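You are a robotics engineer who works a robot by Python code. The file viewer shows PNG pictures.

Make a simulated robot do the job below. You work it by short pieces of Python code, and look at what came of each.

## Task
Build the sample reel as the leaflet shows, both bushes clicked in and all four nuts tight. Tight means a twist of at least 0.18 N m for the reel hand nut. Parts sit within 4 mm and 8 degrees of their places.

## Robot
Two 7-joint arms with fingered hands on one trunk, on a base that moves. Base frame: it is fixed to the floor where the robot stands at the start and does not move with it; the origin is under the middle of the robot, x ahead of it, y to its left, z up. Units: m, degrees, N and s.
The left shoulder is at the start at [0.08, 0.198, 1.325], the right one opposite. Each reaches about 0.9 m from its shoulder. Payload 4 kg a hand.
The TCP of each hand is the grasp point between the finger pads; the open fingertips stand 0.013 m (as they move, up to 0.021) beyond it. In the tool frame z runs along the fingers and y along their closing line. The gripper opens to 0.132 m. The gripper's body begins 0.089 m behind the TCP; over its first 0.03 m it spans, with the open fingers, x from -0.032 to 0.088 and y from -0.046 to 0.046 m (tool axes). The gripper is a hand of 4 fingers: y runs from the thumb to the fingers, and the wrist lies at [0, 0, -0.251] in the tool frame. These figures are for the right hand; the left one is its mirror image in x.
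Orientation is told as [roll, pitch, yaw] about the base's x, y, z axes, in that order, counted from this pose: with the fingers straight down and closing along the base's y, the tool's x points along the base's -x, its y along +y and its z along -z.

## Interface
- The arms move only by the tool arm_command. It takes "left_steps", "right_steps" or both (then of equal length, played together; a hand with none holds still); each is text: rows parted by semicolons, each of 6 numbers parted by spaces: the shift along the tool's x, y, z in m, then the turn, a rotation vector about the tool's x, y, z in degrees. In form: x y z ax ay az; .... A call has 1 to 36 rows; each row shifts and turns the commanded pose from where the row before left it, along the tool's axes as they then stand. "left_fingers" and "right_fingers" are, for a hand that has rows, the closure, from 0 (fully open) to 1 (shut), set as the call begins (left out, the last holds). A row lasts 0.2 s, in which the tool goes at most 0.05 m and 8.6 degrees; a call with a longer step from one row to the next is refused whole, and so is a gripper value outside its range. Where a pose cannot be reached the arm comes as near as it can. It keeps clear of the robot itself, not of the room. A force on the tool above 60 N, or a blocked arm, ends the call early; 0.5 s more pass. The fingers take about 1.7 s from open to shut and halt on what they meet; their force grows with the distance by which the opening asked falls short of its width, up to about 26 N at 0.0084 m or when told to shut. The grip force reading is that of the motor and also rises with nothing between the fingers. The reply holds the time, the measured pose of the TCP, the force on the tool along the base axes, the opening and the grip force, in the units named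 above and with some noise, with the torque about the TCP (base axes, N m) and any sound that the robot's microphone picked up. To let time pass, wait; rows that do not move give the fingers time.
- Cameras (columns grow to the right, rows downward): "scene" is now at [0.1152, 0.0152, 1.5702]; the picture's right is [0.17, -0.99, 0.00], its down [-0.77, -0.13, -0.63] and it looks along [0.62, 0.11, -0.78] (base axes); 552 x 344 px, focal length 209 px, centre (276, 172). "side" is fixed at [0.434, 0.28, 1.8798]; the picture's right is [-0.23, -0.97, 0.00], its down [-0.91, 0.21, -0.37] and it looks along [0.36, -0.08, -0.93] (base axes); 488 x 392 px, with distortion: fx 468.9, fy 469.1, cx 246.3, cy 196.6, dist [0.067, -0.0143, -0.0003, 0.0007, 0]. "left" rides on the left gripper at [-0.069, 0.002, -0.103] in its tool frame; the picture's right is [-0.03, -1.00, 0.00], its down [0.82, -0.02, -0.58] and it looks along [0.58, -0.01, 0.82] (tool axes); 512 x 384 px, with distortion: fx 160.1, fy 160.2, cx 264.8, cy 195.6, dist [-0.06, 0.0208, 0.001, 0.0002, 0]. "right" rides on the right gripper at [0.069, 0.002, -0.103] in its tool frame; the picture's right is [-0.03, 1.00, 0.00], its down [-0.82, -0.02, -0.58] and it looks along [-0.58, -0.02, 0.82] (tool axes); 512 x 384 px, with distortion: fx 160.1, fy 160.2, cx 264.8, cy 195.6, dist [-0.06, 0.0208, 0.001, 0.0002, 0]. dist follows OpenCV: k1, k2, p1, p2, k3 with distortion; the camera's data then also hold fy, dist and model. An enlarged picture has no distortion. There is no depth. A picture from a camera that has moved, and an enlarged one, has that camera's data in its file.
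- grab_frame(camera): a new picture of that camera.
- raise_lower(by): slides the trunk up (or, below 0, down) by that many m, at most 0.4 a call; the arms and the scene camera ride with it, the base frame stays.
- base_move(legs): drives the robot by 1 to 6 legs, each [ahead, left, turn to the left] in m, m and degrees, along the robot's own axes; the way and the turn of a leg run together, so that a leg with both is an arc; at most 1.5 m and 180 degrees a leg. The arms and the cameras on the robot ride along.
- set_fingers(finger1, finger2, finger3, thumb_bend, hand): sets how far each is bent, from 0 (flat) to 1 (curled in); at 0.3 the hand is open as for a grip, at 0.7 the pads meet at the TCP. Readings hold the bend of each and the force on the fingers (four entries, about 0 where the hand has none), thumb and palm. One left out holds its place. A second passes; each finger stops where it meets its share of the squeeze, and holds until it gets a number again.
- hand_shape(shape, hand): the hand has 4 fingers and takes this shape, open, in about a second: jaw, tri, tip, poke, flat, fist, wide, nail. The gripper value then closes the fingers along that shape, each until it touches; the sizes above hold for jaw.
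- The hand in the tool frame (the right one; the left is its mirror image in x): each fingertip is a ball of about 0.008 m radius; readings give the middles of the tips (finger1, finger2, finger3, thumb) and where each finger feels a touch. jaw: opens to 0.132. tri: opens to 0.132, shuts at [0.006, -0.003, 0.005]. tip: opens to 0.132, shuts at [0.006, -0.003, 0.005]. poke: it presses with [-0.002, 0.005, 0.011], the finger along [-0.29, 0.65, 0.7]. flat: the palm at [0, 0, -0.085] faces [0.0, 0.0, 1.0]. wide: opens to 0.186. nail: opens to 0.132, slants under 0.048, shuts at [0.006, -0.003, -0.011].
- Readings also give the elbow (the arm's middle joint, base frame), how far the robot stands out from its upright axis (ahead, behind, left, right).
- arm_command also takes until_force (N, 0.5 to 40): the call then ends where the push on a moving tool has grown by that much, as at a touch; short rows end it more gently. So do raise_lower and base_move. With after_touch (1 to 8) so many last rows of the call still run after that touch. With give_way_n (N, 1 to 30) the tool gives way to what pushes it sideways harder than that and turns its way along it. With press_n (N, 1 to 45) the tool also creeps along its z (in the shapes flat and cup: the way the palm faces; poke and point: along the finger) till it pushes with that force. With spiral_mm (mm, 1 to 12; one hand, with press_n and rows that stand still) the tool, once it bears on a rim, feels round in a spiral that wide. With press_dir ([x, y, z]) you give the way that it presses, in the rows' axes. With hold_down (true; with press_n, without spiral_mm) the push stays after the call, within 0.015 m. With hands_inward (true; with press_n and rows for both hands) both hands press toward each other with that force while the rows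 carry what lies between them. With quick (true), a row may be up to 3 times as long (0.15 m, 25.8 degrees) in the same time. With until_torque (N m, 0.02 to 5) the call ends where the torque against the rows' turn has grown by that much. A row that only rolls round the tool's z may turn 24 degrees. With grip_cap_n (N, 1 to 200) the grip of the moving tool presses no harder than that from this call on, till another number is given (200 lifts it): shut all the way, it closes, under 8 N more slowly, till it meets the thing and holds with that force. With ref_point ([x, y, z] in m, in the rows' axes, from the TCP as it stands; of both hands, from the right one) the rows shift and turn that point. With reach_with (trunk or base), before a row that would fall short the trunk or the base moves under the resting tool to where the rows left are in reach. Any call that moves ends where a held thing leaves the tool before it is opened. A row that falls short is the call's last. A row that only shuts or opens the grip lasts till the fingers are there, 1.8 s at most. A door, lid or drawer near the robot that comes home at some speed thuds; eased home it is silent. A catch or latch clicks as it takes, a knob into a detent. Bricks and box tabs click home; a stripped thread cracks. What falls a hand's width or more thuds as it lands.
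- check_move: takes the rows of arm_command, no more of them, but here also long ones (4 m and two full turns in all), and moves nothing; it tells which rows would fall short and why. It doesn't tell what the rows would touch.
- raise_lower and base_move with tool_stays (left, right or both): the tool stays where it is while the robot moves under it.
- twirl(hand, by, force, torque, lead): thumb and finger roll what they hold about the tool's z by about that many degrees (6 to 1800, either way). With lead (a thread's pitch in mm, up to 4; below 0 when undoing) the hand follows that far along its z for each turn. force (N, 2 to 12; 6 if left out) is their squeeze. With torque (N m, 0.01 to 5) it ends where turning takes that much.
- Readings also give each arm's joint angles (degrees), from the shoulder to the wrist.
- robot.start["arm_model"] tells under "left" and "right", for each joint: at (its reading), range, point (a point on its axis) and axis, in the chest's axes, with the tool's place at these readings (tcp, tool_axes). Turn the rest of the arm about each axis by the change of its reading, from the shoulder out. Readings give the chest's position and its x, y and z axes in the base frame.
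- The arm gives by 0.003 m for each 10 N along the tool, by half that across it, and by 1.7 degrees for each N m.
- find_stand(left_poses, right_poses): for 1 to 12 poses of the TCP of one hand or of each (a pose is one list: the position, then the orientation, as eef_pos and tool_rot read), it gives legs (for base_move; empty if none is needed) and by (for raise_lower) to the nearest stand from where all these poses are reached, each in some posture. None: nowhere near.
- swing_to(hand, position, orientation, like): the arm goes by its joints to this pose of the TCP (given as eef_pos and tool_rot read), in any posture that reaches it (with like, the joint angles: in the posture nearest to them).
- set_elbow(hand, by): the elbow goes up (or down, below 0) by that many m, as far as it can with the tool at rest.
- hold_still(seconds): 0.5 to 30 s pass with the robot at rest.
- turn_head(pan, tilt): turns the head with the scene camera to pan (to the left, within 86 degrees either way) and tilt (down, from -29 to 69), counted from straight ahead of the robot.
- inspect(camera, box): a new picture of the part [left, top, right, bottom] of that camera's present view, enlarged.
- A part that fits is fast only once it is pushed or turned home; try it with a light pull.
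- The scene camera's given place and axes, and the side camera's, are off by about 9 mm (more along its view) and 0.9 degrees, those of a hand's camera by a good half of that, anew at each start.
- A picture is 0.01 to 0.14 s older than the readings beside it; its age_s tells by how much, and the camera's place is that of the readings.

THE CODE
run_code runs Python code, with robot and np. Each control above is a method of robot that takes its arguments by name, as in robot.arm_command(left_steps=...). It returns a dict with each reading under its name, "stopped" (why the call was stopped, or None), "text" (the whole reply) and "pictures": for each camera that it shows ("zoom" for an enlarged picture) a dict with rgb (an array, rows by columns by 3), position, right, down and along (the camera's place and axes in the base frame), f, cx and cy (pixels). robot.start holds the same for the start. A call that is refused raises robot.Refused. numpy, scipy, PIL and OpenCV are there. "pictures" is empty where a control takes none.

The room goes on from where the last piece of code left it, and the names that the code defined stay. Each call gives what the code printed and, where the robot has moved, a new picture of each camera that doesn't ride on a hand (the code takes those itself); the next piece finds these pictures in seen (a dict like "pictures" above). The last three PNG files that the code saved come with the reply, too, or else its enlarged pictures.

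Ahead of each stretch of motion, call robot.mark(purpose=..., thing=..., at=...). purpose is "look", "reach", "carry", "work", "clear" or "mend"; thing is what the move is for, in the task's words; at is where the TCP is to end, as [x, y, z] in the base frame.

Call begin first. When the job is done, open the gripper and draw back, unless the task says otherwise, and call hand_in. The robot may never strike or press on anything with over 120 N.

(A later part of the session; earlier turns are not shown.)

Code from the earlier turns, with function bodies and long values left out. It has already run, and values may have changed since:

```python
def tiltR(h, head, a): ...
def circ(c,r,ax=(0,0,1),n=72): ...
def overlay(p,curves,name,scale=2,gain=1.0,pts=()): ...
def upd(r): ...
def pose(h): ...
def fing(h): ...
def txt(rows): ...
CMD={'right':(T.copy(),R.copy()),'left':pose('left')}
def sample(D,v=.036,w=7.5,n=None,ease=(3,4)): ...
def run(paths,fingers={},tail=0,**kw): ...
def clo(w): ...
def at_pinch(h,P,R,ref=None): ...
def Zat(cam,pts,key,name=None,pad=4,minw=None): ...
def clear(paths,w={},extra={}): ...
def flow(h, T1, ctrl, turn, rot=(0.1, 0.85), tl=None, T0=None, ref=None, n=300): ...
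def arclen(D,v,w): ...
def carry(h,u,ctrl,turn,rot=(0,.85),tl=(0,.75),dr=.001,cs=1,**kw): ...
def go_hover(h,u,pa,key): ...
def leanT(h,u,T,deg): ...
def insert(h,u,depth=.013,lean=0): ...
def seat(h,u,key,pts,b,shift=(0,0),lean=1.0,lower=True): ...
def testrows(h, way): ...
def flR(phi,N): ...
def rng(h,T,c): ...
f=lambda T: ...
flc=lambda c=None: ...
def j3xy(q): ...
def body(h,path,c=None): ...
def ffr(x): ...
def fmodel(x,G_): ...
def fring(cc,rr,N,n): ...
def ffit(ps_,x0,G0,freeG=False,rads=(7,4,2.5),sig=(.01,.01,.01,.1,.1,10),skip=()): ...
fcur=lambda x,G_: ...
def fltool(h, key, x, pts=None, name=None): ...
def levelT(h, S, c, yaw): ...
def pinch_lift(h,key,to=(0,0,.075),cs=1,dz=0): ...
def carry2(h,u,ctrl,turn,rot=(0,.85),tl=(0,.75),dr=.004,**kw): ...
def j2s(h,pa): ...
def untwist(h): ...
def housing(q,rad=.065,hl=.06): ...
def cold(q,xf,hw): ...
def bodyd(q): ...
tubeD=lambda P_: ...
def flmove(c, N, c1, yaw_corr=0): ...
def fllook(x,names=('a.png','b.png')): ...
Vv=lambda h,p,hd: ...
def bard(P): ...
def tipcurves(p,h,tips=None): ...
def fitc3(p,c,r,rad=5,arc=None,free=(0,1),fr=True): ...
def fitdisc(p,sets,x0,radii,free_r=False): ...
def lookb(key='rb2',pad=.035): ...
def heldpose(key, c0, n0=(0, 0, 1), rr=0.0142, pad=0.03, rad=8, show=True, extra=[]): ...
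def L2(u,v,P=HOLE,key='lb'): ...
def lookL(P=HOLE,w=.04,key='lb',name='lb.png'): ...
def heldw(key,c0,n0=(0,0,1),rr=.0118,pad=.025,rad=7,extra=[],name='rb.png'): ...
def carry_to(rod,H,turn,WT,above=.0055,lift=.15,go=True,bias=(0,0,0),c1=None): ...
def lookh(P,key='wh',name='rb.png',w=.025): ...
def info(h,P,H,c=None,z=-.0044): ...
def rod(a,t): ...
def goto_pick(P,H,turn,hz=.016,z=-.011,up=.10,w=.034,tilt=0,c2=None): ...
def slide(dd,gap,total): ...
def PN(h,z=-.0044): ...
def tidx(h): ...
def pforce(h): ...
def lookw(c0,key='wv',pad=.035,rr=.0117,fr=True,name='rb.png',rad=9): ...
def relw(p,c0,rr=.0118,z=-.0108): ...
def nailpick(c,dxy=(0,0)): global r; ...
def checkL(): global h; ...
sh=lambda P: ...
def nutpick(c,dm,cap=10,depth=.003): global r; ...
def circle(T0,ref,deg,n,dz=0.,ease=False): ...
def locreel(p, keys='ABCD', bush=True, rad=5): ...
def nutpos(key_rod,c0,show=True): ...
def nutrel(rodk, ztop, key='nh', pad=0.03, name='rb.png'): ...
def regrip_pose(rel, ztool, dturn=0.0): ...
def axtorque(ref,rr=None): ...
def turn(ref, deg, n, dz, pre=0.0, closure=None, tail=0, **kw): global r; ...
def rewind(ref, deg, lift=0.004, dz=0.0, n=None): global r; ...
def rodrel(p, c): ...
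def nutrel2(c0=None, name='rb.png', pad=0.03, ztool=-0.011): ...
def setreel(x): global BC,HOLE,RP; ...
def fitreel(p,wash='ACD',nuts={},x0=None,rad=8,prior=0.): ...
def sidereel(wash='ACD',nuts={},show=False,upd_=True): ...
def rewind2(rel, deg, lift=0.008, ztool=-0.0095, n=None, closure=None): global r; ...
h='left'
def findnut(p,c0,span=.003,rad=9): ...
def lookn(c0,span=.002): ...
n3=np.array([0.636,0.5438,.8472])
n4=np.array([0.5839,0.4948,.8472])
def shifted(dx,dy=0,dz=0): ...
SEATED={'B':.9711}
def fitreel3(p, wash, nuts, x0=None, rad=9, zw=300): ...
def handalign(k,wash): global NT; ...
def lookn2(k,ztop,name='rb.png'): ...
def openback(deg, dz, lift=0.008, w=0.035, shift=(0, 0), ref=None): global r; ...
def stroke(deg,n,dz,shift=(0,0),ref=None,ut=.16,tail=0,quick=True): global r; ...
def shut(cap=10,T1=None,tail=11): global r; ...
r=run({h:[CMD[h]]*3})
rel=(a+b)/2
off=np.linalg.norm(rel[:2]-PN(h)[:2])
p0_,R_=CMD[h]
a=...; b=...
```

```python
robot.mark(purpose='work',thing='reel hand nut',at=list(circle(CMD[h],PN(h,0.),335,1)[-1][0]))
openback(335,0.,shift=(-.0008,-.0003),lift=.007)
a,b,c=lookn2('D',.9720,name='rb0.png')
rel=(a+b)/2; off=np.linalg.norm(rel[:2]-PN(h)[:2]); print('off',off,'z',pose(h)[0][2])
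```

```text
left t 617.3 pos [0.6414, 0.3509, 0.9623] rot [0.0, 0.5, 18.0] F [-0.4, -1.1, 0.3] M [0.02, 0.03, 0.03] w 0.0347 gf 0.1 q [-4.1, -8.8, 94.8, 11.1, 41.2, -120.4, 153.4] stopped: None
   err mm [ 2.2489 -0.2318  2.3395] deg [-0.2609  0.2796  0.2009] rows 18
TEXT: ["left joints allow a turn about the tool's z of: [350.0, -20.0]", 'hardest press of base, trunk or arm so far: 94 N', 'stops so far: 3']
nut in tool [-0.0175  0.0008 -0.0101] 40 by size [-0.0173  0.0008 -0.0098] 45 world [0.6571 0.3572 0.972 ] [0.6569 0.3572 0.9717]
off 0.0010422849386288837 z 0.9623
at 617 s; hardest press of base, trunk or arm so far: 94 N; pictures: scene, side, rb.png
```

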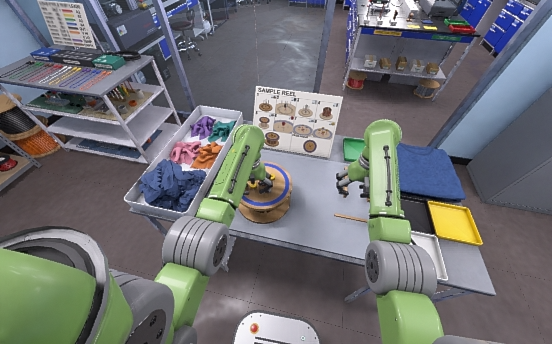

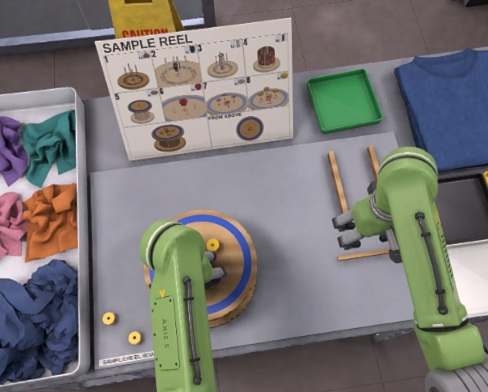

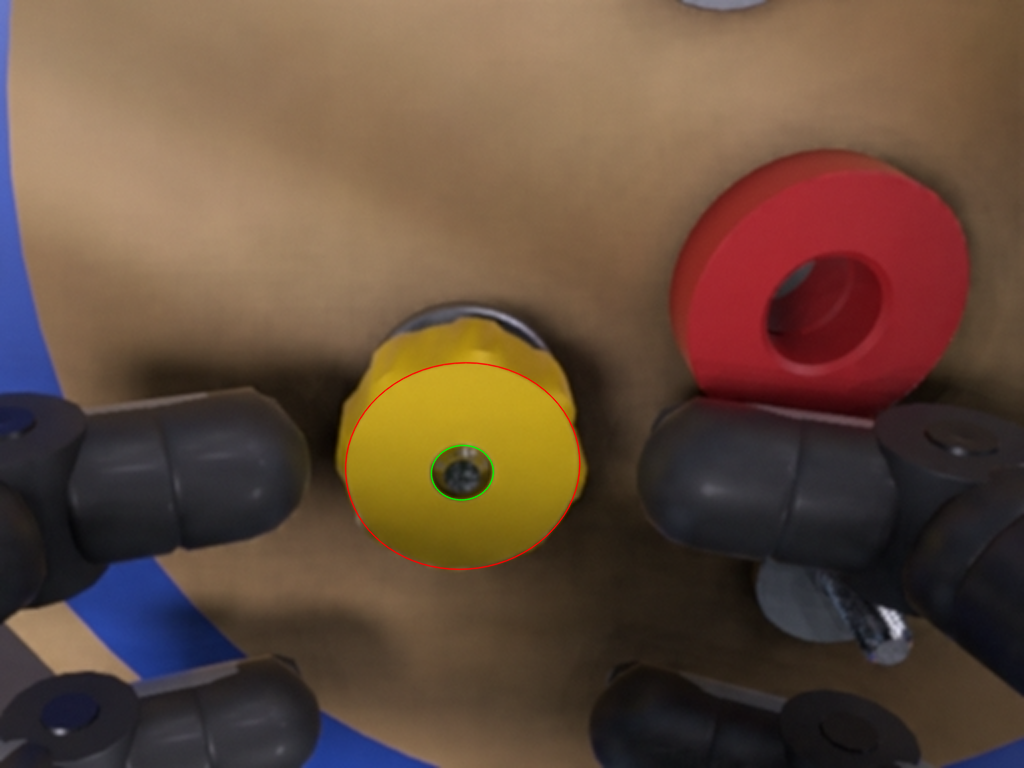

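```python
robot.mark(purpose='work',thing='reel hand nut',at=list(circle(CMD[h],PN(h,0.),-335,1)[-1][0]))
shut(13,tail=9)
if min(pforce(h))>3:
    stroke(335,34,.0004,shift=(.0008,.0007),ut=.14)
    a,b,c=lookn2('D',.9711)
    x=sidereel('AC',SEATED,show=False,upd_=False)
```

```text
left t 620.1 pos [0.6413, 0.3511, 0.9625] rot [0.0, 0.4, 17.8] F [1.6, 0.8, -1.0] M [-0.01, 0.01, 0.0] w 0.01 gf 13.1 q [-4.1, -9.0, 94.9, 11.3, 41.3, -120.4, 153.1] stopped: None
   err mm [ 2.1489 -0.0318  2.5395] deg [-0.2299  0.1848  0.0007] rows 10
TEXT: ["left joints allow a turn about the tool's z of: [350.0, -20.0]", 'hardest press of base, trunk or arm so far: 94 N', 'stops so far: 3']
left tips [[-0.0177, 0.0194, -0.0116], [0.0181, 0.006, -0.0119], [0.0179, -0.0059, -0.0121], [-0.018, -0.0172, -0.011]] ff [10.7, 0.1, 0.0, 0.1, 11.3, 0.1] bend [0.69, 0.76, 0.76, 0.54] [('left_touch', [[-0.0201, 0.0146, -0.008], None, None, [-0.0159, -0.0121, -0.0066]])]
left t 627.4 pos [0.6455, 0.3447, 0.9639] rot [0.3, 0.3, 42.8] F [2.2, -1.0, 2.5] M [0.06, 0.0, -0.07] w 0.009 gf 13.4 q [-4.8, 2.8, 51.7, 61.4, 67.6, -156.8, -154.5] stopped: None
   err mm [ 1.6177 -0.4044  4.3395] deg [ 0.0016  0.2008 -0.0006] rows 34
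TEXT: ["left joints allow a turn about the tool's z of: [20.0, -350.0]", 'hardest press of base, trunk or arm so far: 94 N', 'stops so far: 3']
   turned 335.0 axis at [0.6587 0.3569 0.9638] axis torque -0.03
left tips [[-0.0178, 0.021, -0.0089], [0.0181, 0.006, -0.0119], [0.0179, -0.0059, -0.0121], [-0.0191, -0.0173, -0.0108]] ff [10.7, 0.1, 0.0, 0.0, 12.9, 0.0] bend [0.69, 0.76, 0.76, 0.54] [('left_touch', [[-0.0178, 0.0152, -0.0057], None, None, [-0.0165, -0.0126, -0.005]])]
nut in tool [-0.0171  0.001  -0.0084] 37 by size [-0.0167  0.0007 -0.0076] 46 world [0.657  0.3572 0.9711] [0.6569 0.3567 0.9703]
reel shift mm [-0.35 -2.62] turn deg -1.94 inl 85 / 288
at 627 s; hardest press of base, trunk or arm so far: 94 N; pictures: scene, side, rb.png
```

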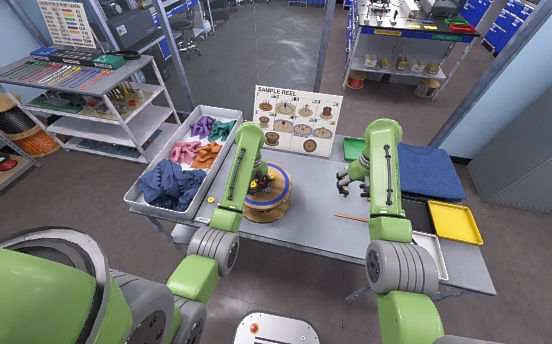

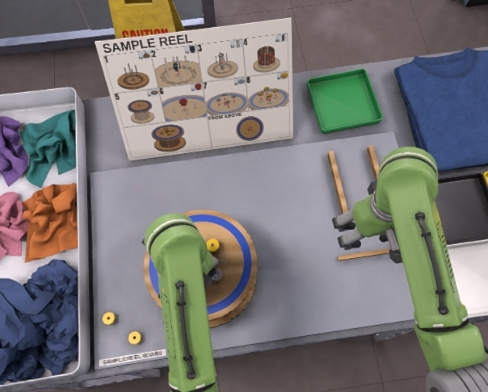

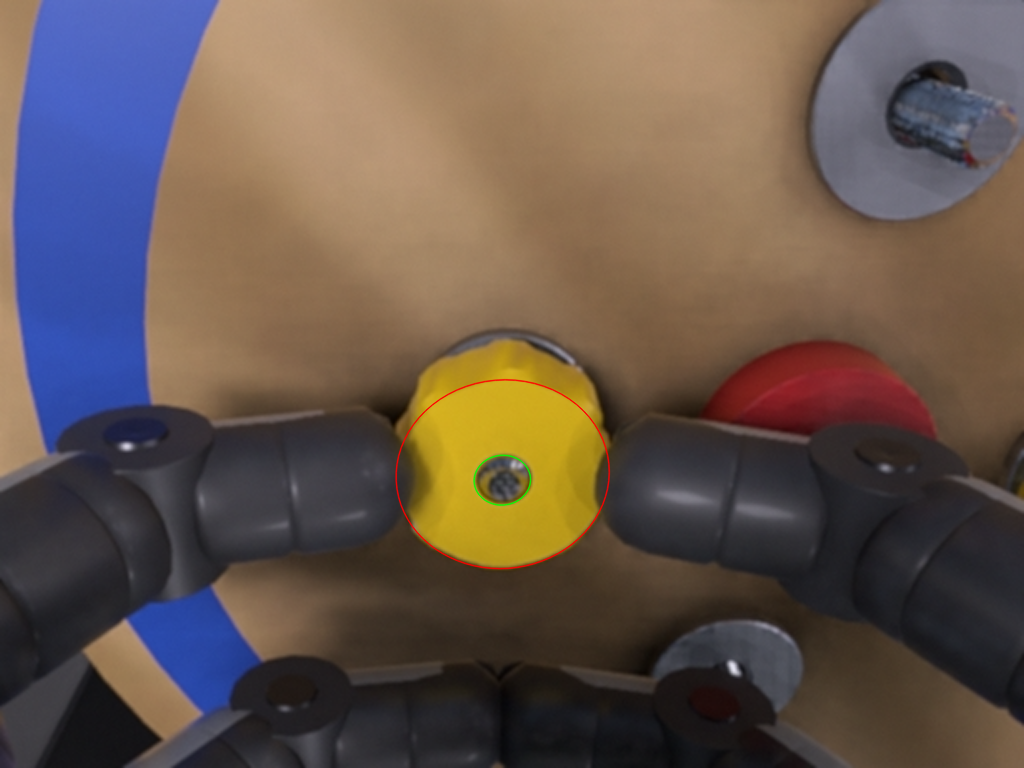

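```python
robot.mark(purpose='work',thing='reel hand nut',at=list(circle(CMD[h],PN(h,0.),290,1)[-1][0]+[0,0,-.003]))
openback(290,-.003,shift=(-.0008,-.0003),lift=.007)
a,b,c=lookn2('D',.9710,name='rb0.png')
rel=(a+b)/2; off=np.linalg.norm(rel[:2]-PN(h)[:2]); print('off',off,'z',pose(h)[0][2])
```

```text
left t 632.3 pos [0.6402, 0.3655, 0.9603] rot [0.1, 0.3, -27.0] F [-0.1, 0.0, 0.1] M [-0.02, -0.05, -0.01] w 0.0356 gf 0.0 q [-2.4, -9.7, 87.3, 23.9, 44.8, -127.1, 110.7] stopped: None
   err mm [-0.0799  0.238   3.7395] deg [0.0111 0.1586 0.2002] rows 16
TEXT: ["left joints allow a turn about the tool's z of: [310.0, -60.0]", 'hardest press of base, trunk or arm so far: 94 N', 'stops so far: 3']
nut in tool [-0.0175 -0.0004 -0.0123] 49 by size [-0.0174 -0.0004 -0.0119] 50 world [0.6558 0.3573 0.971 ] [0.6556 0.3573 0.9707]
off 0.0006508782185218432 z 0.9603
at 632 s; hardest press of base, trunk or arm so far: 94 N; pictures: scene, side, rb.png
```

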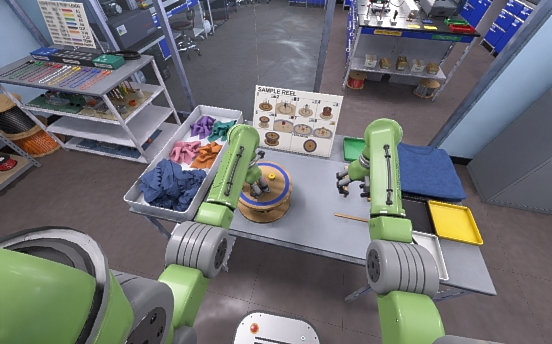

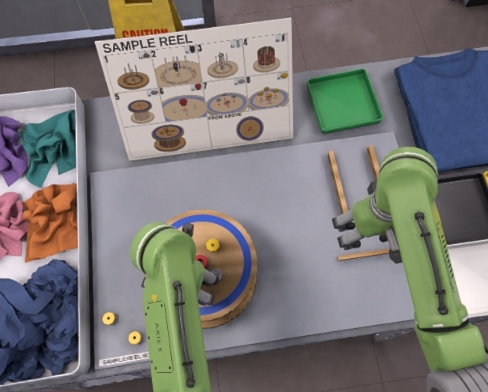

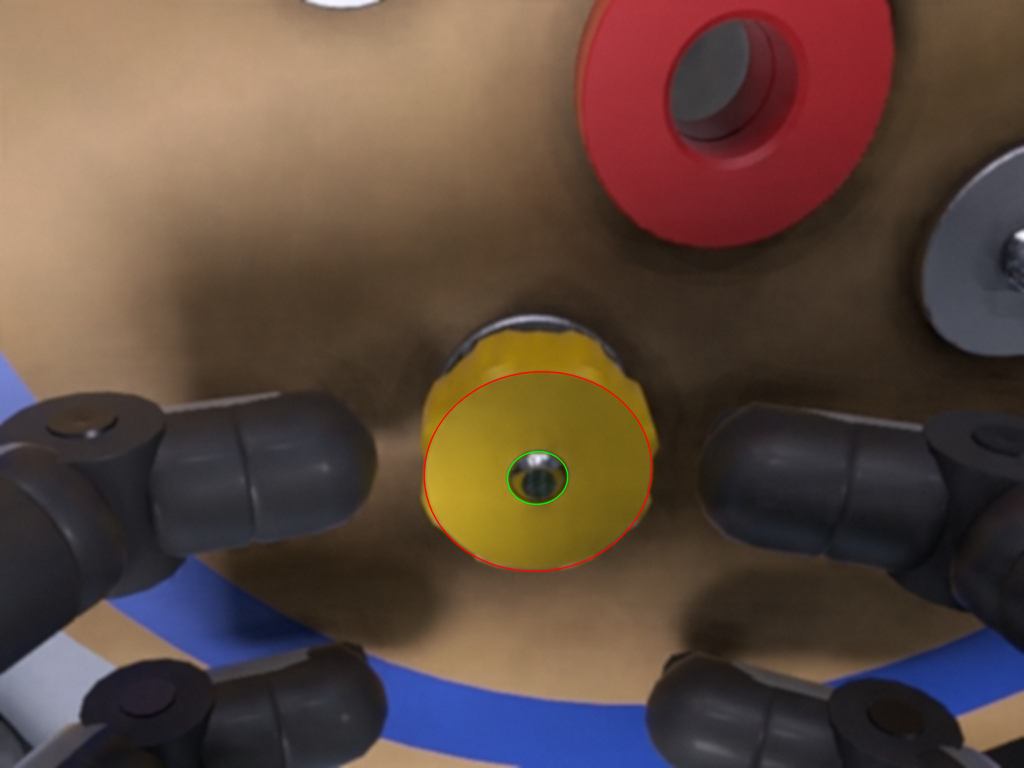

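```python
p0_,R_=CMD[h]
robot.mark(purpose='work',thing='reel hand nut',at=list(circle(CMD[h],PN(h,0.),-60,1)[-1][0]))
shut(15,(p0_+[0,-.0003,-.0008],R_),tail=9)
if min(pforce(h))>3:
    stroke(130,24,.0003,shift=(.0004,.0004),ut=.15,quick=False)
    a,b,c=lookn2('D',.9710)
```

```text
left t 635.0 pos [0.6414, 0.365, 0.9587] rot [0.3, 0.3, -27.3] F [-0.5, 0.4, 0.6] M [0.02, -0.01, -0.03] w 0.0088 gf 14.4 q [-2.5, -9.7, 87.1, 24.0, 44.6, -126.8, 110.4] stopped: None
   err mm [1.1201 0.038  2.9395] deg [ 0.1893  0.067  -0.1006] rows 10
TEXT: ["left joints allow a turn about the tool's z of: [310.0, -60.0]", 'hardest press of base, trunk or arm so far: 94 N', 'stops so far: 3']
left tips [[-0.018, 0.0186, -0.0115], [0.0179, 0.0058, -0.0104], [0.0179, -0.0047, -0.0113], [-0.0176, -0.0169, -0.0109]] ff [14.0, 0.1, 0.0, 0.1, 15.1, 0.0] bend [0.7, 0.76, 0.76, 0.54] [('left_touch', [[-0.0193, 0.0125, -0.0102], None, None, [-0.0182, -0.0118, -0.0099]])]
left t 637.4 pos [0.6452, 0.3719, 0.9583] rot [0.2, 0.5, -51.6] F [-1.0, 0.2, 0.6] M [0.0, 0.01, 0.09] w 0.0083 gf 15.2 q [-1.7, -7.9, 83.7, 26.8, 45.9, -128.8, 86.5] stopped: stopped in row 6 (left hand): the torque grew by the amount asked; the commanded pose is now the measured one
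   err mm [-28.0828   7.7904   2.8395] deg [  0.3772  -0.1418 105.5994] rows 24
TEXT: ["left joints allow a turn about the tool's z of: [280.0, -90.0]", 'hardest press of base, trunk or arm so far: 94 N', 'stops so far: 3', 'stopped in row 6 (left hand): the torque grew by the amount asked; the commanded pose is now the measured one']
   turned 24.3 axis at [0.6564 0.3578 0.9581] axis torque 0.102
left tips [[-0.018, 0.0191, -0.0102], [0.0179, 0.0058, -0.0104], [0.0179, -0.0047, -0.0113], [-0.0191, -0.0165, -0.01]] ff [13.8, 0.1, 0.0, 0.1, 15.2, 0.0] bend [0.69, 0.76, 0.76, 0.54] [('left_touch', [[-0.0206, 0.0124, -0.0091], None, None, [-0.0171, -0.0121, -0.0093]])]
nut in tool [-0.0171  0.0002 -0.0124] 48 by size [-0.0173  0.0002 -0.0128] 50 world [0.656  0.3585 0.971 ] [0.6561 0.3583 0.9714]
at 637 s; hardest press of base, trunk or arm so far: 94 N; pictures: scene, side, rb.png
```

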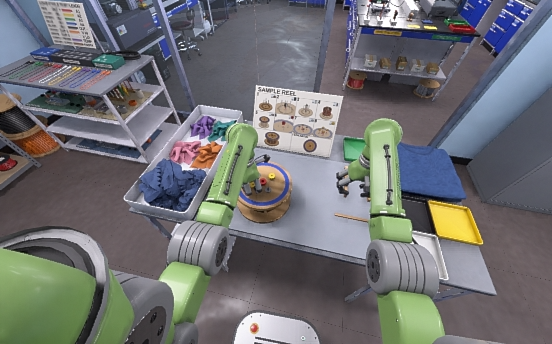

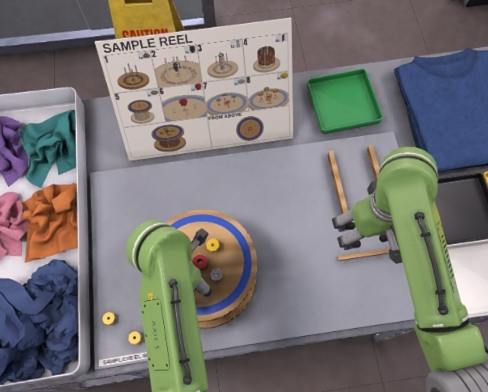

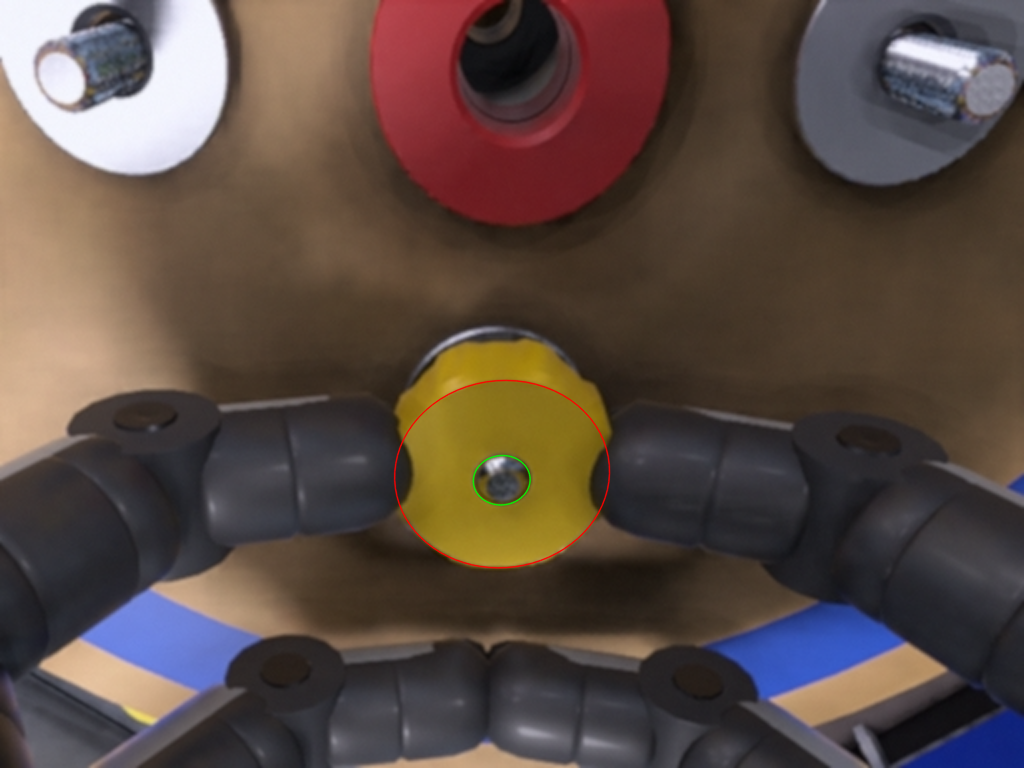

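```python
ref=PN(h,0.)
r=turn(ref,12,5,0,tail=4,until_torque=.25); fing(h)
x=sidereel('AC',SEATED,show=False,upd_=False)
```

```text
left t 640.5 pos [0.6478, 0.3726, 0.9602] rot [0.3, 0.2, -63.7] F [-0.6, 1.3, 1.4] M [-0.01, -0.01, 0.25] w 0.0083 gf 15.3 q [-1.5, -7.1, 81.8, 28.6, 46.2, -129.5, 74.6] stopped: None
   turned 12.1 axis at [0.6558 0.3565 0.9601] axis torque 0.249 ff [16.2, 0.1, 0.0, 0.0, 16.2, 0.1] ['left_mean force: [-0.67, 0.52, 1.19]', 'right_mean force: [0.01, 0.03, -0.05]', "left joints allow a turn about the tool's z of: [270.0, -100.0]"]
left tips [[-0.018, 0.0191, -0.0102], [0.0179, 0.0058, -0.0104], [0.0179, -0.0047, -0.0113], [-0.0191, -0.0165, -0.01]] ff [16.2, 0.1, 0.0, 0.0, 16.2, 0.1] bend [0.69, 0.76, 0.76, 0.54] [('left_touch', [[-0.0207, 0.014, -0.0077], None, None, [-0.0176, -0.0117, -0.0079]])]
reel shift mm [-0.42 -2.63] turn deg -1.72 inl 163 / 288
at 641 s; hardest press of base, trunk or arm so far: 94 N; pictures: scene, side, 1437_zoom.png
```

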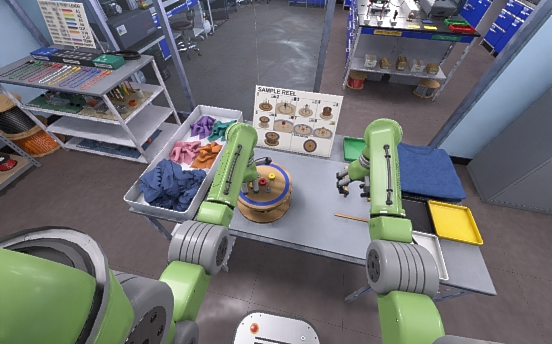

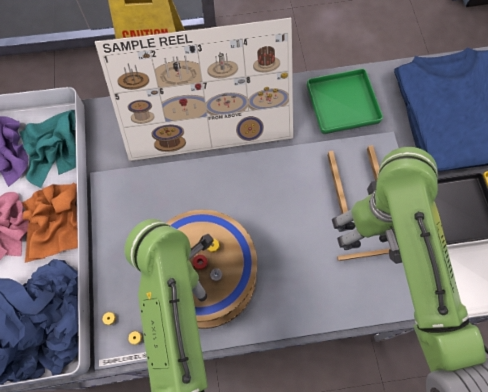

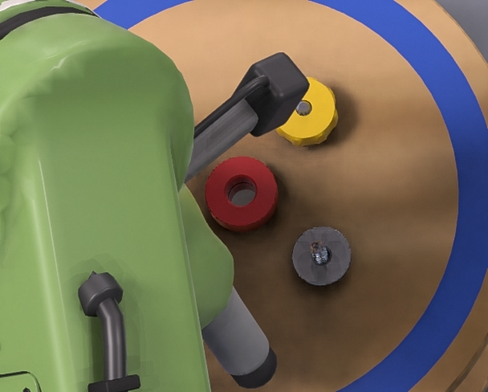

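```python
r=turn(ref,3,2,0,tail=4,until_torque=.15); fing(h)
SEATED['D']=.9711
ps=Zat('side',np.array([(n3+n4)/2+[a_*.06,b_*.06,.0] for a_ in(1,-1) for b_ in (1,-1)]),'ns')
n3m,_,k=fitc3(ps,n3,.01245,rad=6,fr=False); print(n3m,k)
n4m,_,k=fitc3(ps,n4,.01245,rad=6,fr=False); print(n4m,k)
overlay(ps,[circ(n3m,.01245),circ(n4m,.01245)],'sb.png')
for H in (-120,-100,-64,-30,0,15):
    T=at_pinch(h,n4m,tiltR(h,H,0),PN(h,-.014)); print(H,info(h,n4m,H,z=-.014)); clear({h:[T]},{h:.036})
```

```text
left t 641.8 pos [0.6494, 0.3735, 0.9603] rot [0.1, 0.3, -66.6] F [-0.1, -1.0, 0.1] M [0.01, -0.01, 0.13] w 0.0083 gf 15.0 q [-1.4, -6.7, 81.3, 28.8, 46.5, -129.7, 71.8] stopped: None
   turned 2.9 axis at [0.6565 0.357  0.9602] axis torque 0.139 ff [14.6, 0.0, 0.0, 0.0, 14.9, 0.0] ['left_mean force: [-1.28, 0.03, 0.83]', 'right_mean force: [-0.03, 0.11, 0.26]', "left joints allow a turn about the tool's z of: [270.0, -100.0]"]
left tips [[-0.018, 0.0191, -0.0102], [0.0179, 0.0058, -0.0104], [0.0179, -0.0047, -0.0113], [-0.0191, -0.0165, -0.01]] ff [14.6, 0.0, 0.0, 0.0, 14.9, 0.0] bend [0.69, 0.76, 0.76, 0.54] [('left_touch', [[-0.0206, 0.0132, -0.0079], None, None, [-0.0174, -0.0117, -0.009]])]
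[0.6357 0.5439 0.8472] 60
[0.5836 0.4948 0.8472] 62
-120 H-120 j1=17 j2[-16,20] j5[29,51] j6[-136,-95] j7[-19,3] body[56,142]
left wrist range [  32. -103.  -15.] [  32. -103.  -15.] end [  17.  -16.   79.   23.   32. -103.  -15.]
clear mm {('l', 'board'): (-13, 0, 0), ('l', 'base'): (34, 0, 16), ('l', 'bin'): (31, 0, 10), ('l', 'top'): (38, 0, 20)} rows 0
-100 H-100 j1=18 j2[-18,15] j5[29,51] j6[-136,-95] j7[1,23] body[52,129]
left wrist range [  32. -103.    4.] [  32. -103.    4.] end [  18.  -16.   78.   24.   32. -103.    4.]
clear mm {('l', 'board'): (-13, 0, 0), ('l', 'base'): (46, 0, 15), ('l', 'bin'): (45, 0, 10), ('l', 'top'): (23, 0, 33)} rows 0
-64 H-64 j1=18 j2[-21,18] j5[28,51] j6[-136,-93] j7[36,59] body[44,137]
left wrist range [  33. -105.   41.] [  33. -105.   41.] end [  18.  -20.   76.   30.   33. -105.   41.]
clear mm {('l', 'board'): (-13, 0, 0), ('l', 'bin'): (29, 0, 3), ('l', 'top'): (8, 0, 33)} rows 0
-30 H-30 j1=17 j2[-24,16] j5[29,53] j6[-138,-95] j7[71,95] body[36,133]
left wrist range [  32. -103.   75.] [  32. -103.   75.] end [  17.  -24.   82.   27.   32. -103.   75.]
clear mm {('l', 'board'): (-13, 0, 0), ('l', 'bin'): (23, 0, 3), ('l', 'top'): (16, 0, 33)} rows 0
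0 H0 j1=16 j2[-26,16] j5[30,53] j6[-138,-97] j7[103,126] body[36,135]
left wrist range [  32. -103.  106.] [  32. -103.  106.] end [  16.  -26.   84.   27.   32. -103.  106.]
clear mm {('l', 'board'): (-13, 0, 0), ('l', 'base'): (35, 0, 23), ('l', 'bin'): (34, 0, 17), ('l', 'top'): (38, 0, 33)} rows 0
15 H15 j1=16 j2[-27,18] j5[30,53] j6[-138,-97] j7[119,142] body[32,139]
left wrist range [  32. -103.  122.] [  32. -103.  122.] end [  16.  -26.   84.   27.   32. -103.  122.]
clear mm {('l', 'board'): (-13, 0, 0), ('l', 'base'): (29, 0, 23), ('l', 'bin'): (37, 0, 17), ('l', 'top'): (34, 0, 29)} rows 0
at 642 s; hardest press of base, trunk or arm so far: 94 N; pictures: scene, side, sb.png
```

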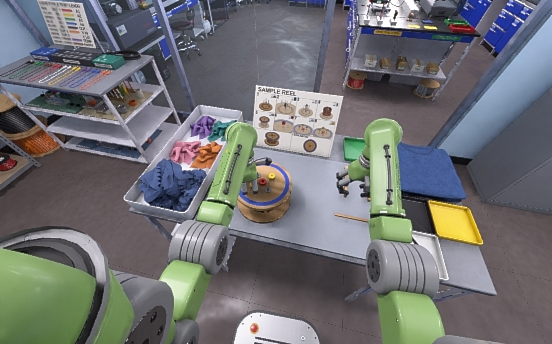

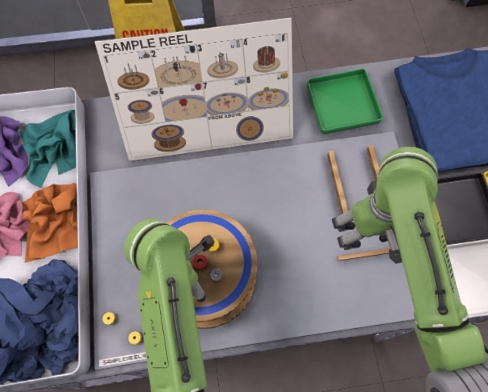

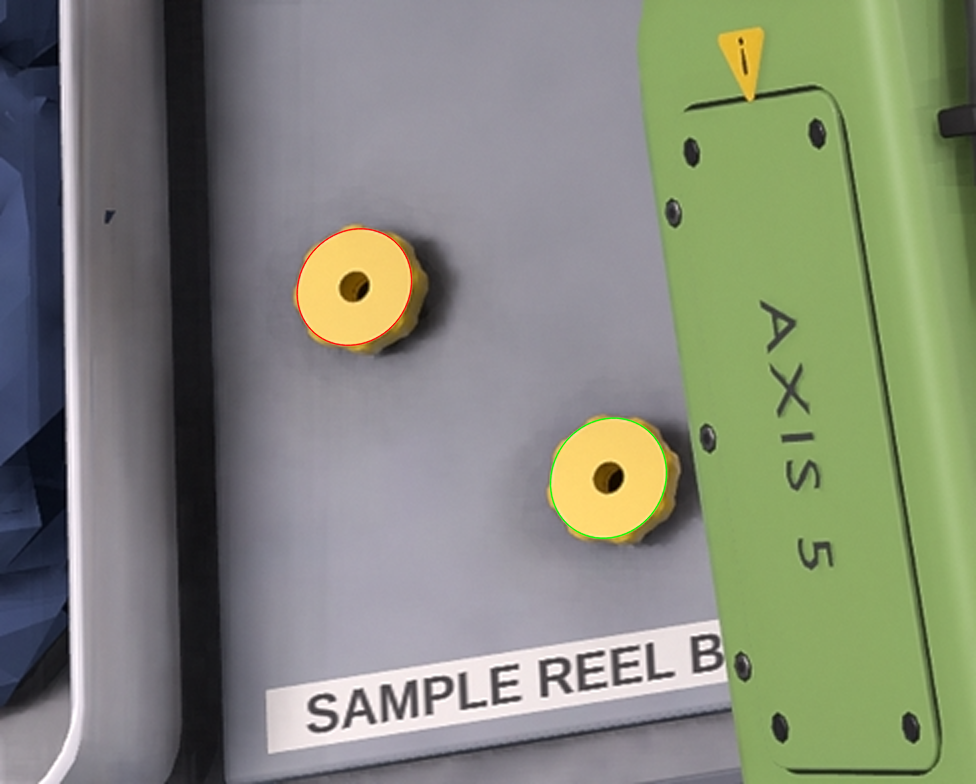

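```python
print(r['text'])
a,b,c=lookn2('D',.9710)
del SEATED['D']
x=sidereel('AC',SEATED,show=True,upd_=False)
```

```text
clock: 641.8
left_eef_pos: [0.6494, 0.3735, 0.9603]
left_tool_rot: [0.1, 0.3, -66.6]
left_contact_force: [-0.1, -1.0, 0.1]
left_mean force: [-1.28, 0.03, 0.83]
left_moment: [0.01, -0.01, 0.13]
left_grip_width: 0.0083
left_gripper_force: 15.0
left_shape: nail
left_bend: [0.69, 0.76, 0.76, 0.54]
left_finger forces: [14.6, 0.0, 0.0, 0.0, 14.9, 0.0]
left_fingertips: [[-0.018, 0.0191, -0.0102], [0.0179, 0.0058, -0.0104], [0.0179, -0.0047, -0.0113], [-0.0191, -0.0165, -0.01]]
left_touch: [[-0.0206, 0.0132, -0.0079], -, -, [-0.0174, -0.0117, -0.009]]
left_joint angles: [-1.4, -6.7, 81.3, 28.8, 46.5, -129.7, 71.8]
left_elbow: [0.341, 0.3805, 1.1749]
right_eef_pos: [0.6534, 0.0002, 1.0145]
right_tool_rot: [0.1, 0.2, -0.5]
right_contact_force: [-0.1, 0.4, 0.0]
right_mean force: [-0.03, 0.11, 0.26]
right_moment: [0.01, 0.01, 0.01]
right_grip_width: 0.0351
right_gripper_force: 0.1
right_shape: nail
right_bend: [0.63, 0.64, 0.64, 0.48]
right_finger forces: [0.1, 0.0, 0.1, 0.1, 0.0, 0.0]
right_fingertips: [[0.0182, 0.0261, -0.0115], [-0.0179, 0.0261, -0.0114], [-0.0177, -0.0262, -0.011], [0.0175, -0.0255, -0.0116]]
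right_joint angles: [-1.4, -2.2, 83.8, 28.6, 56.0, -142.6, -32.3]
right_elbow: [0.3517, -0.0066, 1.1928]
left joints allow a turn about the tool's z of: [270.0, -100.0]
trunk travel left (down, up): [-0.762, 0.078]
robot x, y, heading: [0.1121, 0.1855, -0.0]
stands out: [0.615, 0.275, 0.275, 0.275]
chest position: [0.1116, 0.1879, 1.3528]
chest axes: [[1.0, -0.0037, -0.0024], [0.0037, 1.0, -0.0001], [0.0024, 0.0001, 1.0]]
head pan, tilt: [9.8, 51.0]
hardest press of base, trunk or arm so far: 94 N
stops so far: 3
nut in tool [-0.0169  0.0001 -0.012 ] 37 by size [-0.0173  0.0002 -0.0127] 39 world [0.6559 0.3586 0.971 ] [0.6562 0.3583 0.9717]
reel shift mm [-0.44 -2.62] turn deg -1.69 inl 157 / 288
at 642 s; hardest press of base, trunk or arm so far: 94 N; pictures: rb.png, sb.png
```

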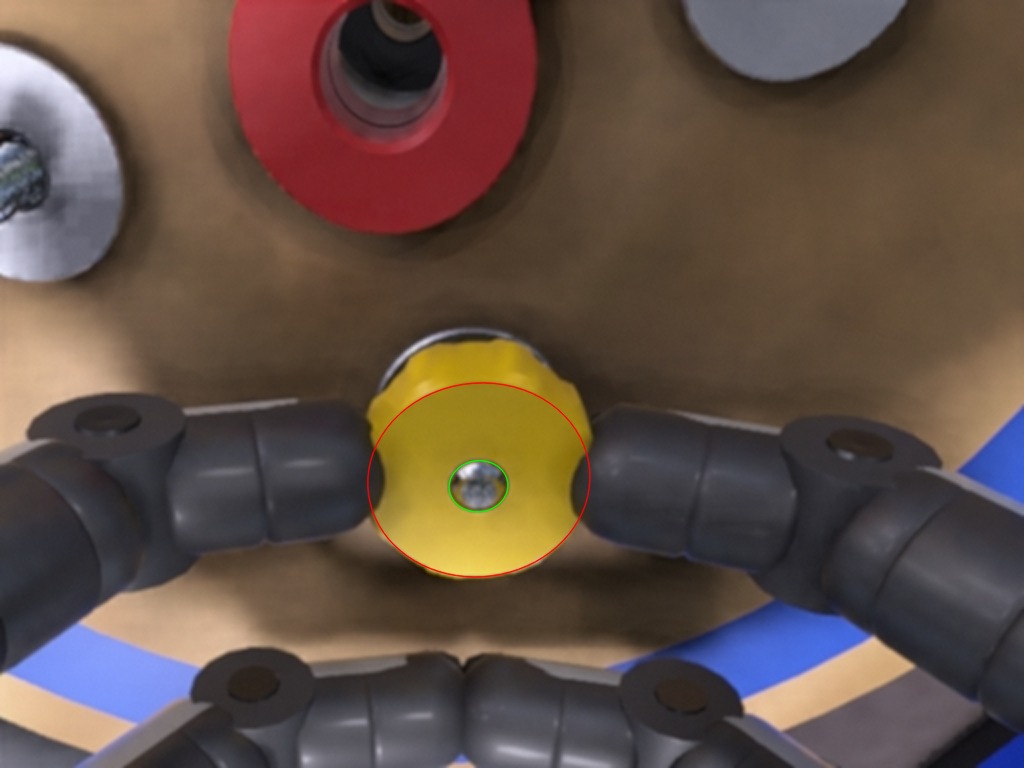

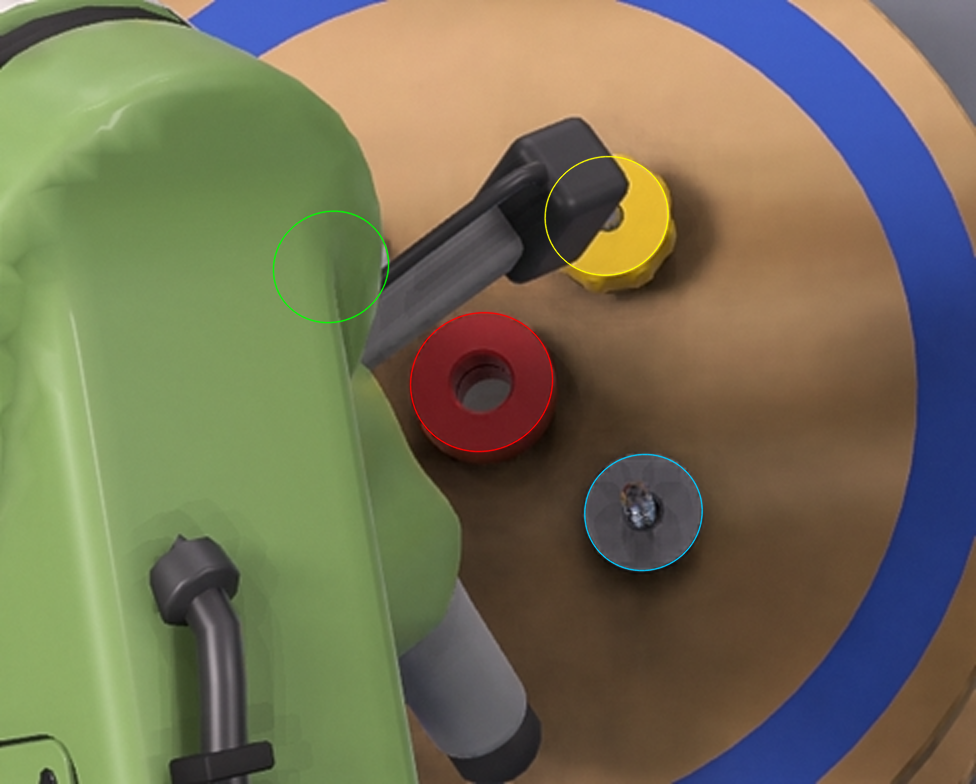

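```python
for i in range(2):
    r=turn(ref,1.5,1,0,tail=1); print(r['left_moment'],pforce(h),[l for l in r['text'].split('\n') if not l.startswith(('left','right','clock','trunk','robot x','stands','chest','head','hardest','stops'))])
    if axtorque(ref)>.25: break
```

```text
left t 642.4 pos [0.6499, 0.3737, 0.9604] rot [0.0, 0.4, -68.2] F [-2.4, 0.1, 0.4] M [0.03, 0.0, 0.17] w 0.0083 gf 14.5 q [-1.4, -6.3, 80.9, 28.8, 46.6, -129.9, 70.3] stopped: None
   turned 1.6 axis at [0.6566 0.357  0.9603] axis torque 0.209 ff [14.7, 0.1, 0.0, 0.0, 16.1, 0.1] ["left joints allow a turn about the tool's z of: [270.0, -110.0]"]
[0.03, 0.0, 0.17] (14.7, 16.1) []
left t 642.8 pos [0.6501, 0.3746, 0.9584] rot [0.1, 0.4, -69.4] F [-1.1, 0.0, 0.2] M [0.06, -0.01, 0.21] w 0.0083 gf 14.6 q [-1.4, -6.2, 80.8, 29.0, 46.7, -130.1, 69.2] stopped: None
   turned 1.2 axis at [0.6564 0.3578 0.9583] axis torque 0.229 ff [15.6, 0.0, 0.0, 0.0, 16.0, 0.0] ["left joints allow a turn about the tool's z of: [260.0, -110.0]"]
[0.06, -0.01, 0.21] (15.6, 16.0) []
at 643 s; hardest press of base, trunk or arm so far: 94 N; pictures: scene, side
```

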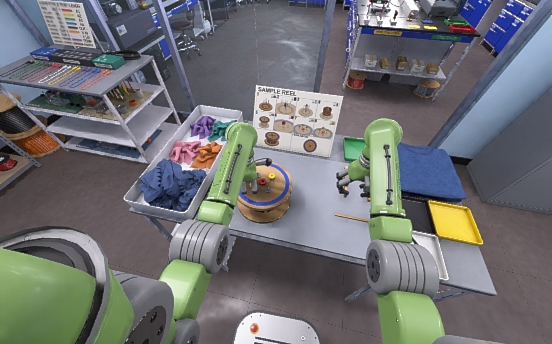

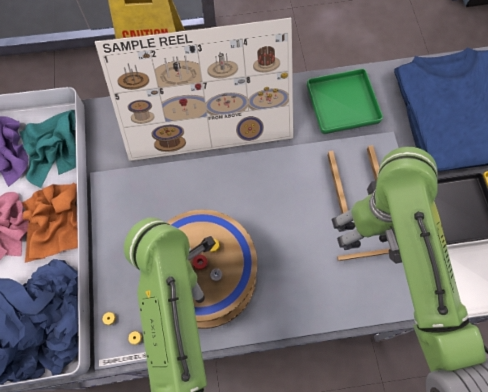

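```python
def tighten(goal=.26,step=1.5,nmax=8):
    global r
    ref=PN(h,0.); vals=[]
    for i in range(nmax):
        rows=[[0,0,0,0,0,step],[0]*6]; T0=CMD[h]
        r=upd(robot.arm_command(ref_point=[float(ref[0]),float(ref[1]),0.],**{h+'_steps':txt(np.array(rows))}))
        P=T0[0]+T0[1]@ref; R_=T0[1]@rod([0,0,1],np.radians(step)); CMD[h]=(P-R_@ref,R_)
        ex=[l for l in r['text'].split('\n') if not l.startswith(('left','right','clock','trunk','robot x','stands','chest','head','hardest','stops'))]
        t=axtorque(ref); vals.append(t); print(r['clock'],'yaw',r[h+'_tool_rot'][2],'axis torque',round(t,3),'M',r[h+'_moment'][2],'F',r[h+'_contact_force'],'ff',r[h+'_finger forces'],ex)
        if r['stopped'] or ex or t>goal: break
    return vals
v=tighten(.26,1.5,4)
x=sidereel('AC',SEATED,upd_=False)
```

```text
643.3 yaw -71.0 axis torque 0.24 M 0.21 F [-1.9, 0.4, -0.3] ff [15.6, 0.0, 0.0, 0.0, 17.3, 0.1] []
643.8 yaw -72.6 axis torque 0.314 M 0.27 F [-2.7, 0.5, 0.3] ff [15.6, 0.1, 0.0, 0.1, 17.3, 0.0] []
reel shift mm [-0.4  -2.62] turn deg -1.7 inl 148 / 288
at 644 s; hardest press of base, trunk or arm so far: 94 N; pictures: scene, side, 1453_zoom.png
```

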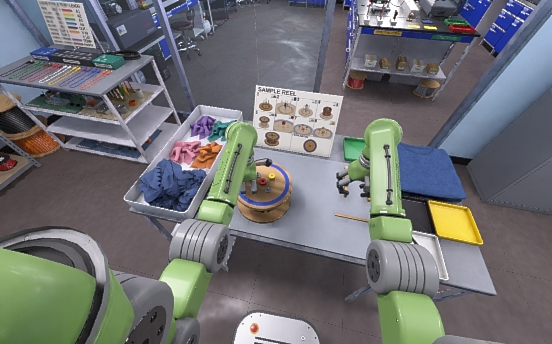

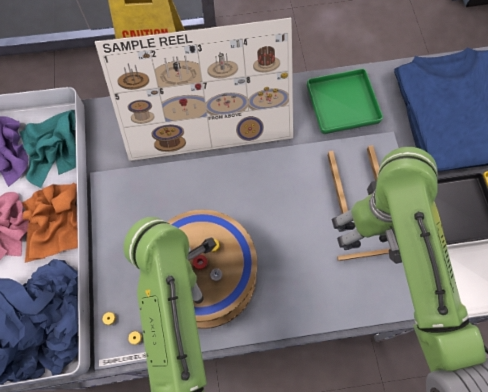

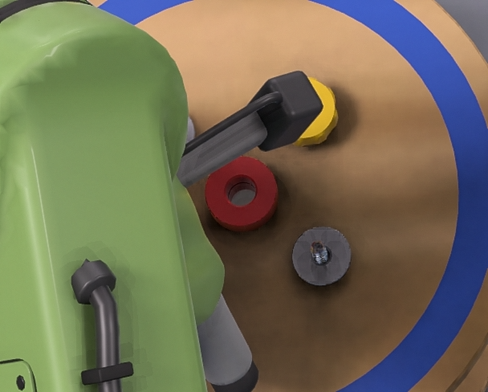

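```python
SEATED['D']=.9711; setreel([-.0004,-.00262,np.radians(-1.7)])
def to_nut(P,H,turn,hz=.016,ctrl=None):
    ref=PN(h,-.011); Pw=np.array(P)+[0,0,hz]; T1=at_pinch(h,Pw,tiltR(h,H,0),ref); cur=CMD[h][0]+CMD[h][1]@ref; u=Pw-cur; u[2]=0
    D=flow(h,T1,ctrl or [cur+[0,0,.07],cur+u*.3+[0,0,.05],cur+u*1.1+[0,0,.06],Pw+[0,0,.10]],turn,rot=(.12,.75),ref=ref)
    path=sample(D,v=.036,w=8,ease=(3,5))
    print(len(path),testrows(h,path)); body(h,path); clear({h:[(T_[0]+T_[1]@[0,0,-.016],T_[1]) for T_ in path[3:]]},{h:.036})
    print(np.round([T_[0]+T_[1]@ref for T_ in path],3)); return path
path=to_nut(n4m,-3,70)
```

```text
18 every row is in reach
left upper arm margin mm: likely [88. 84. 89. 81. 72. 68. 60. 52. 48. 41. 38. 35. 32. 29. 36. 39. 39. 36.] worst [84. 84. 84. 81. 72. 64. 60. 52. 48. 41. 38. 35. 28. 25. 29. 29. 33. 33.]
left wrist range [  34. -148.   79.] [  60. -108.  124.] end [  16.  -28.   91.   26.   34. -108.  105.]
clear mm {('l', 'board'): (22, 14, 0), ('l', 'rods'): (35, 0, 14), ('l', 'base'): (48, 14, 22), ('l', 'bin'): (37, 14, 17), ('l', 'top'): (27, 11, 24)} rows 14
[[0.656 0.358 0.969]
 [0.656 0.358 0.975]
 [0.655 0.36  0.992]
 [0.648 0.373 1.01 ]
 [0.641 0.387 1.016]
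 [0.634 0.401 1.018]
 [0.626 0.414 1.017]
 [0.619 0.428 1.015]
 [0.612 0.441 1.011]
 [0.605 0.454 1.005]
 [0.598 0.467 0.996]
 [0.591 0.48  0.98 ]
 [0.585 0.491 0.949]
 [0.584 0.495 0.918]
 [0.583 0.495 0.894]
 [0.584 0.495 0.877]
 [0.584 0.495 0.867]
 [0.584 0.495 0.863]]
at 644 s; hardest press of base, trunk or arm so far: 94 N; pictures: scene, side
```

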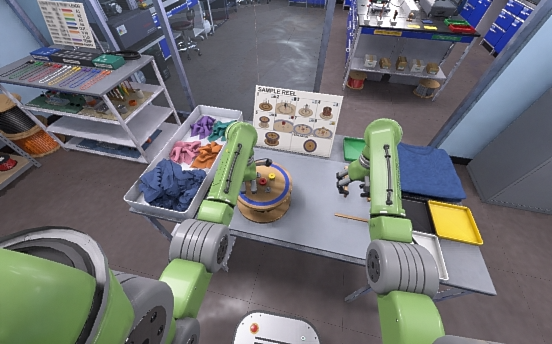

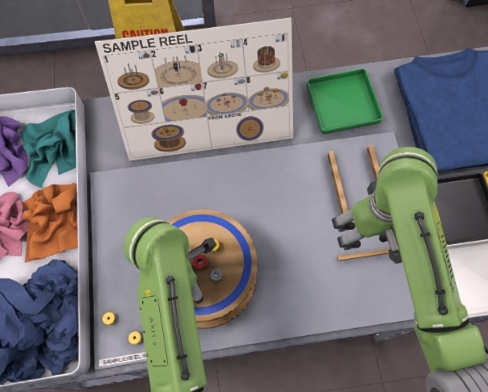

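```python
path=to_nut(n4m,-122,-49)
```

```text
16 every row is in reach
left upper arm margin mm: likely [88. 88. 84. 85. 76. 71. 71. 67. 63. 59. 60. 60. 60. 64. 64. 64.] worst [84. 84. 84. 81. 76. 67. 63. 59. 55. 51. 48. 48. 52. 52. 56. 56.]
left wrist range [  35. -145.  -14.] [  57. -110.   71.] end [  17.  -18.   82.   26.   35. -110.  -14.]
clear mm {('l', 'board'): (22, 12, 0), ('l', 'rods'): (35, 0, 14), ('l', 'base'): (46, 12, 15), ('l', 'bin'): (33, 12, 10), ('l', 'top'): (23, 9, 17)} rows 12
[[0.656 0.358 0.969]
 [0.656 0.358 0.975]
 [0.655 0.36  0.991]
 [0.648 0.374 1.011]
 [0.638 0.393 1.017]
 [0.628 0.411 1.018]
 [0.618 0.429 1.015]
 [0.609 0.447 1.009]
 [0.6   0.465 0.998]
 [0.59  0.482 0.976]
 [0.585 0.492 0.945]
 [0.584 0.495 0.916]
 [0.583 0.495 0.893]
 [0.584 0.495 0.876]
 [0.584 0.495 0.866]
 [0.584 0.495 0.863]]
at 644 s; hardest press of base, trunk or arm so far: 94 N; pictures: scene, side
```

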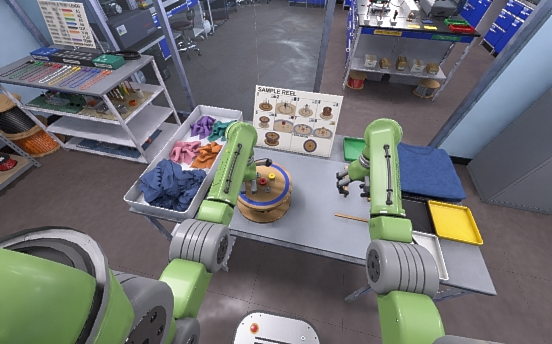

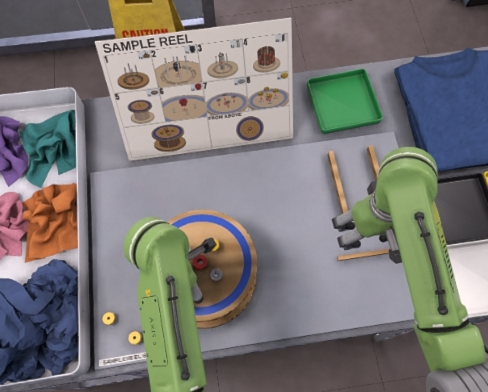

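```python
robot.mark(purpose='clear',thing='reel hand nut',at=list(CMD[h][0]))
r=run({h:[CMD[h]]*3},{h:clo(.036)}); fing(h)
if max(pforce(h))<1:
    robot.mark(purpose='reach',thing='reel hand nut',at=list(path[-1][0]))
    r=run({h:path})
    a,b,c=lookn(n4m,.003)
    x=sidereel('AC',SEATED,show=True)
```

```text
left t 645.3 pos [0.6526, 0.3742, 0.9589] rot [-0.1, 0.4, -72.9] F [-0.6, -0.4, 0.6] M [-0.05, 0.0, 0.04] w 0.0357 gf 0.1 q [-1.3, -5.5, 80.0, 29.1, 46.9, -130.5, 65.8] stopped: None
   err mm [ 1.602  -0.7697  0.5879] deg [-0.1641  0.0616 -0.2983] rows 2
TEXT: ["left joints allow a turn about the tool's z of: [260.0, -110.0]", 'hardest press of base, trunk or arm so far: 94 N', 'stops so far: 3']
left tips [[-0.0175, 0.0271, -0.0113], [0.018, 0.0257, -0.0114], [0.0174, -0.0265, -0.0106], [-0.0189, -0.0266, -0.01]] ff [0.0, 0.0, 0.0, 0.0, 0.0, 0.0] bend [0.63, 0.63, 0.63, 0.49] [('left_touch', [[-0.0206, 0.0129, -0.0087], None, None, [-0.0166, -0.0122, -0.0088]])]
left t 648.6 pos [0.5945, 0.5107, 0.8533] rot [0.1, -0.2, -122.4] F [-0.7, -0.1, 0.0] M [0.0, 0.0, -0.03] w 0.036 gf 0.0 q [17.5, -11.7, 59.5, 48.7, 40.6, -119.0, -9.3] stopped: None
   err mm [1.3911 0.6251 1.1   ] deg [-0.2225  0.022  -0.3998] rows 15
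TEXT: ["left joints allow a turn about the tool's z of: [170.0, -190.0]", 'hardest press of base, trunk or arm so far: 94 N', 'stops so far: 3']
nut in tool [-0.0172 -0.0019  0.006 ] 47 by size [-0.0166 -0.002   0.0075] 59 world [0.5832 0.4969 0.8472] [0.5834 0.4974 0.8457]
reel shift mm [-0.51 -2.61] turn deg -1.46 inl 286 / 360
at 649 s; hardest press of base, trunk or arm so far: 94 N; pictures: scene, side, rb.png, sb.png
```

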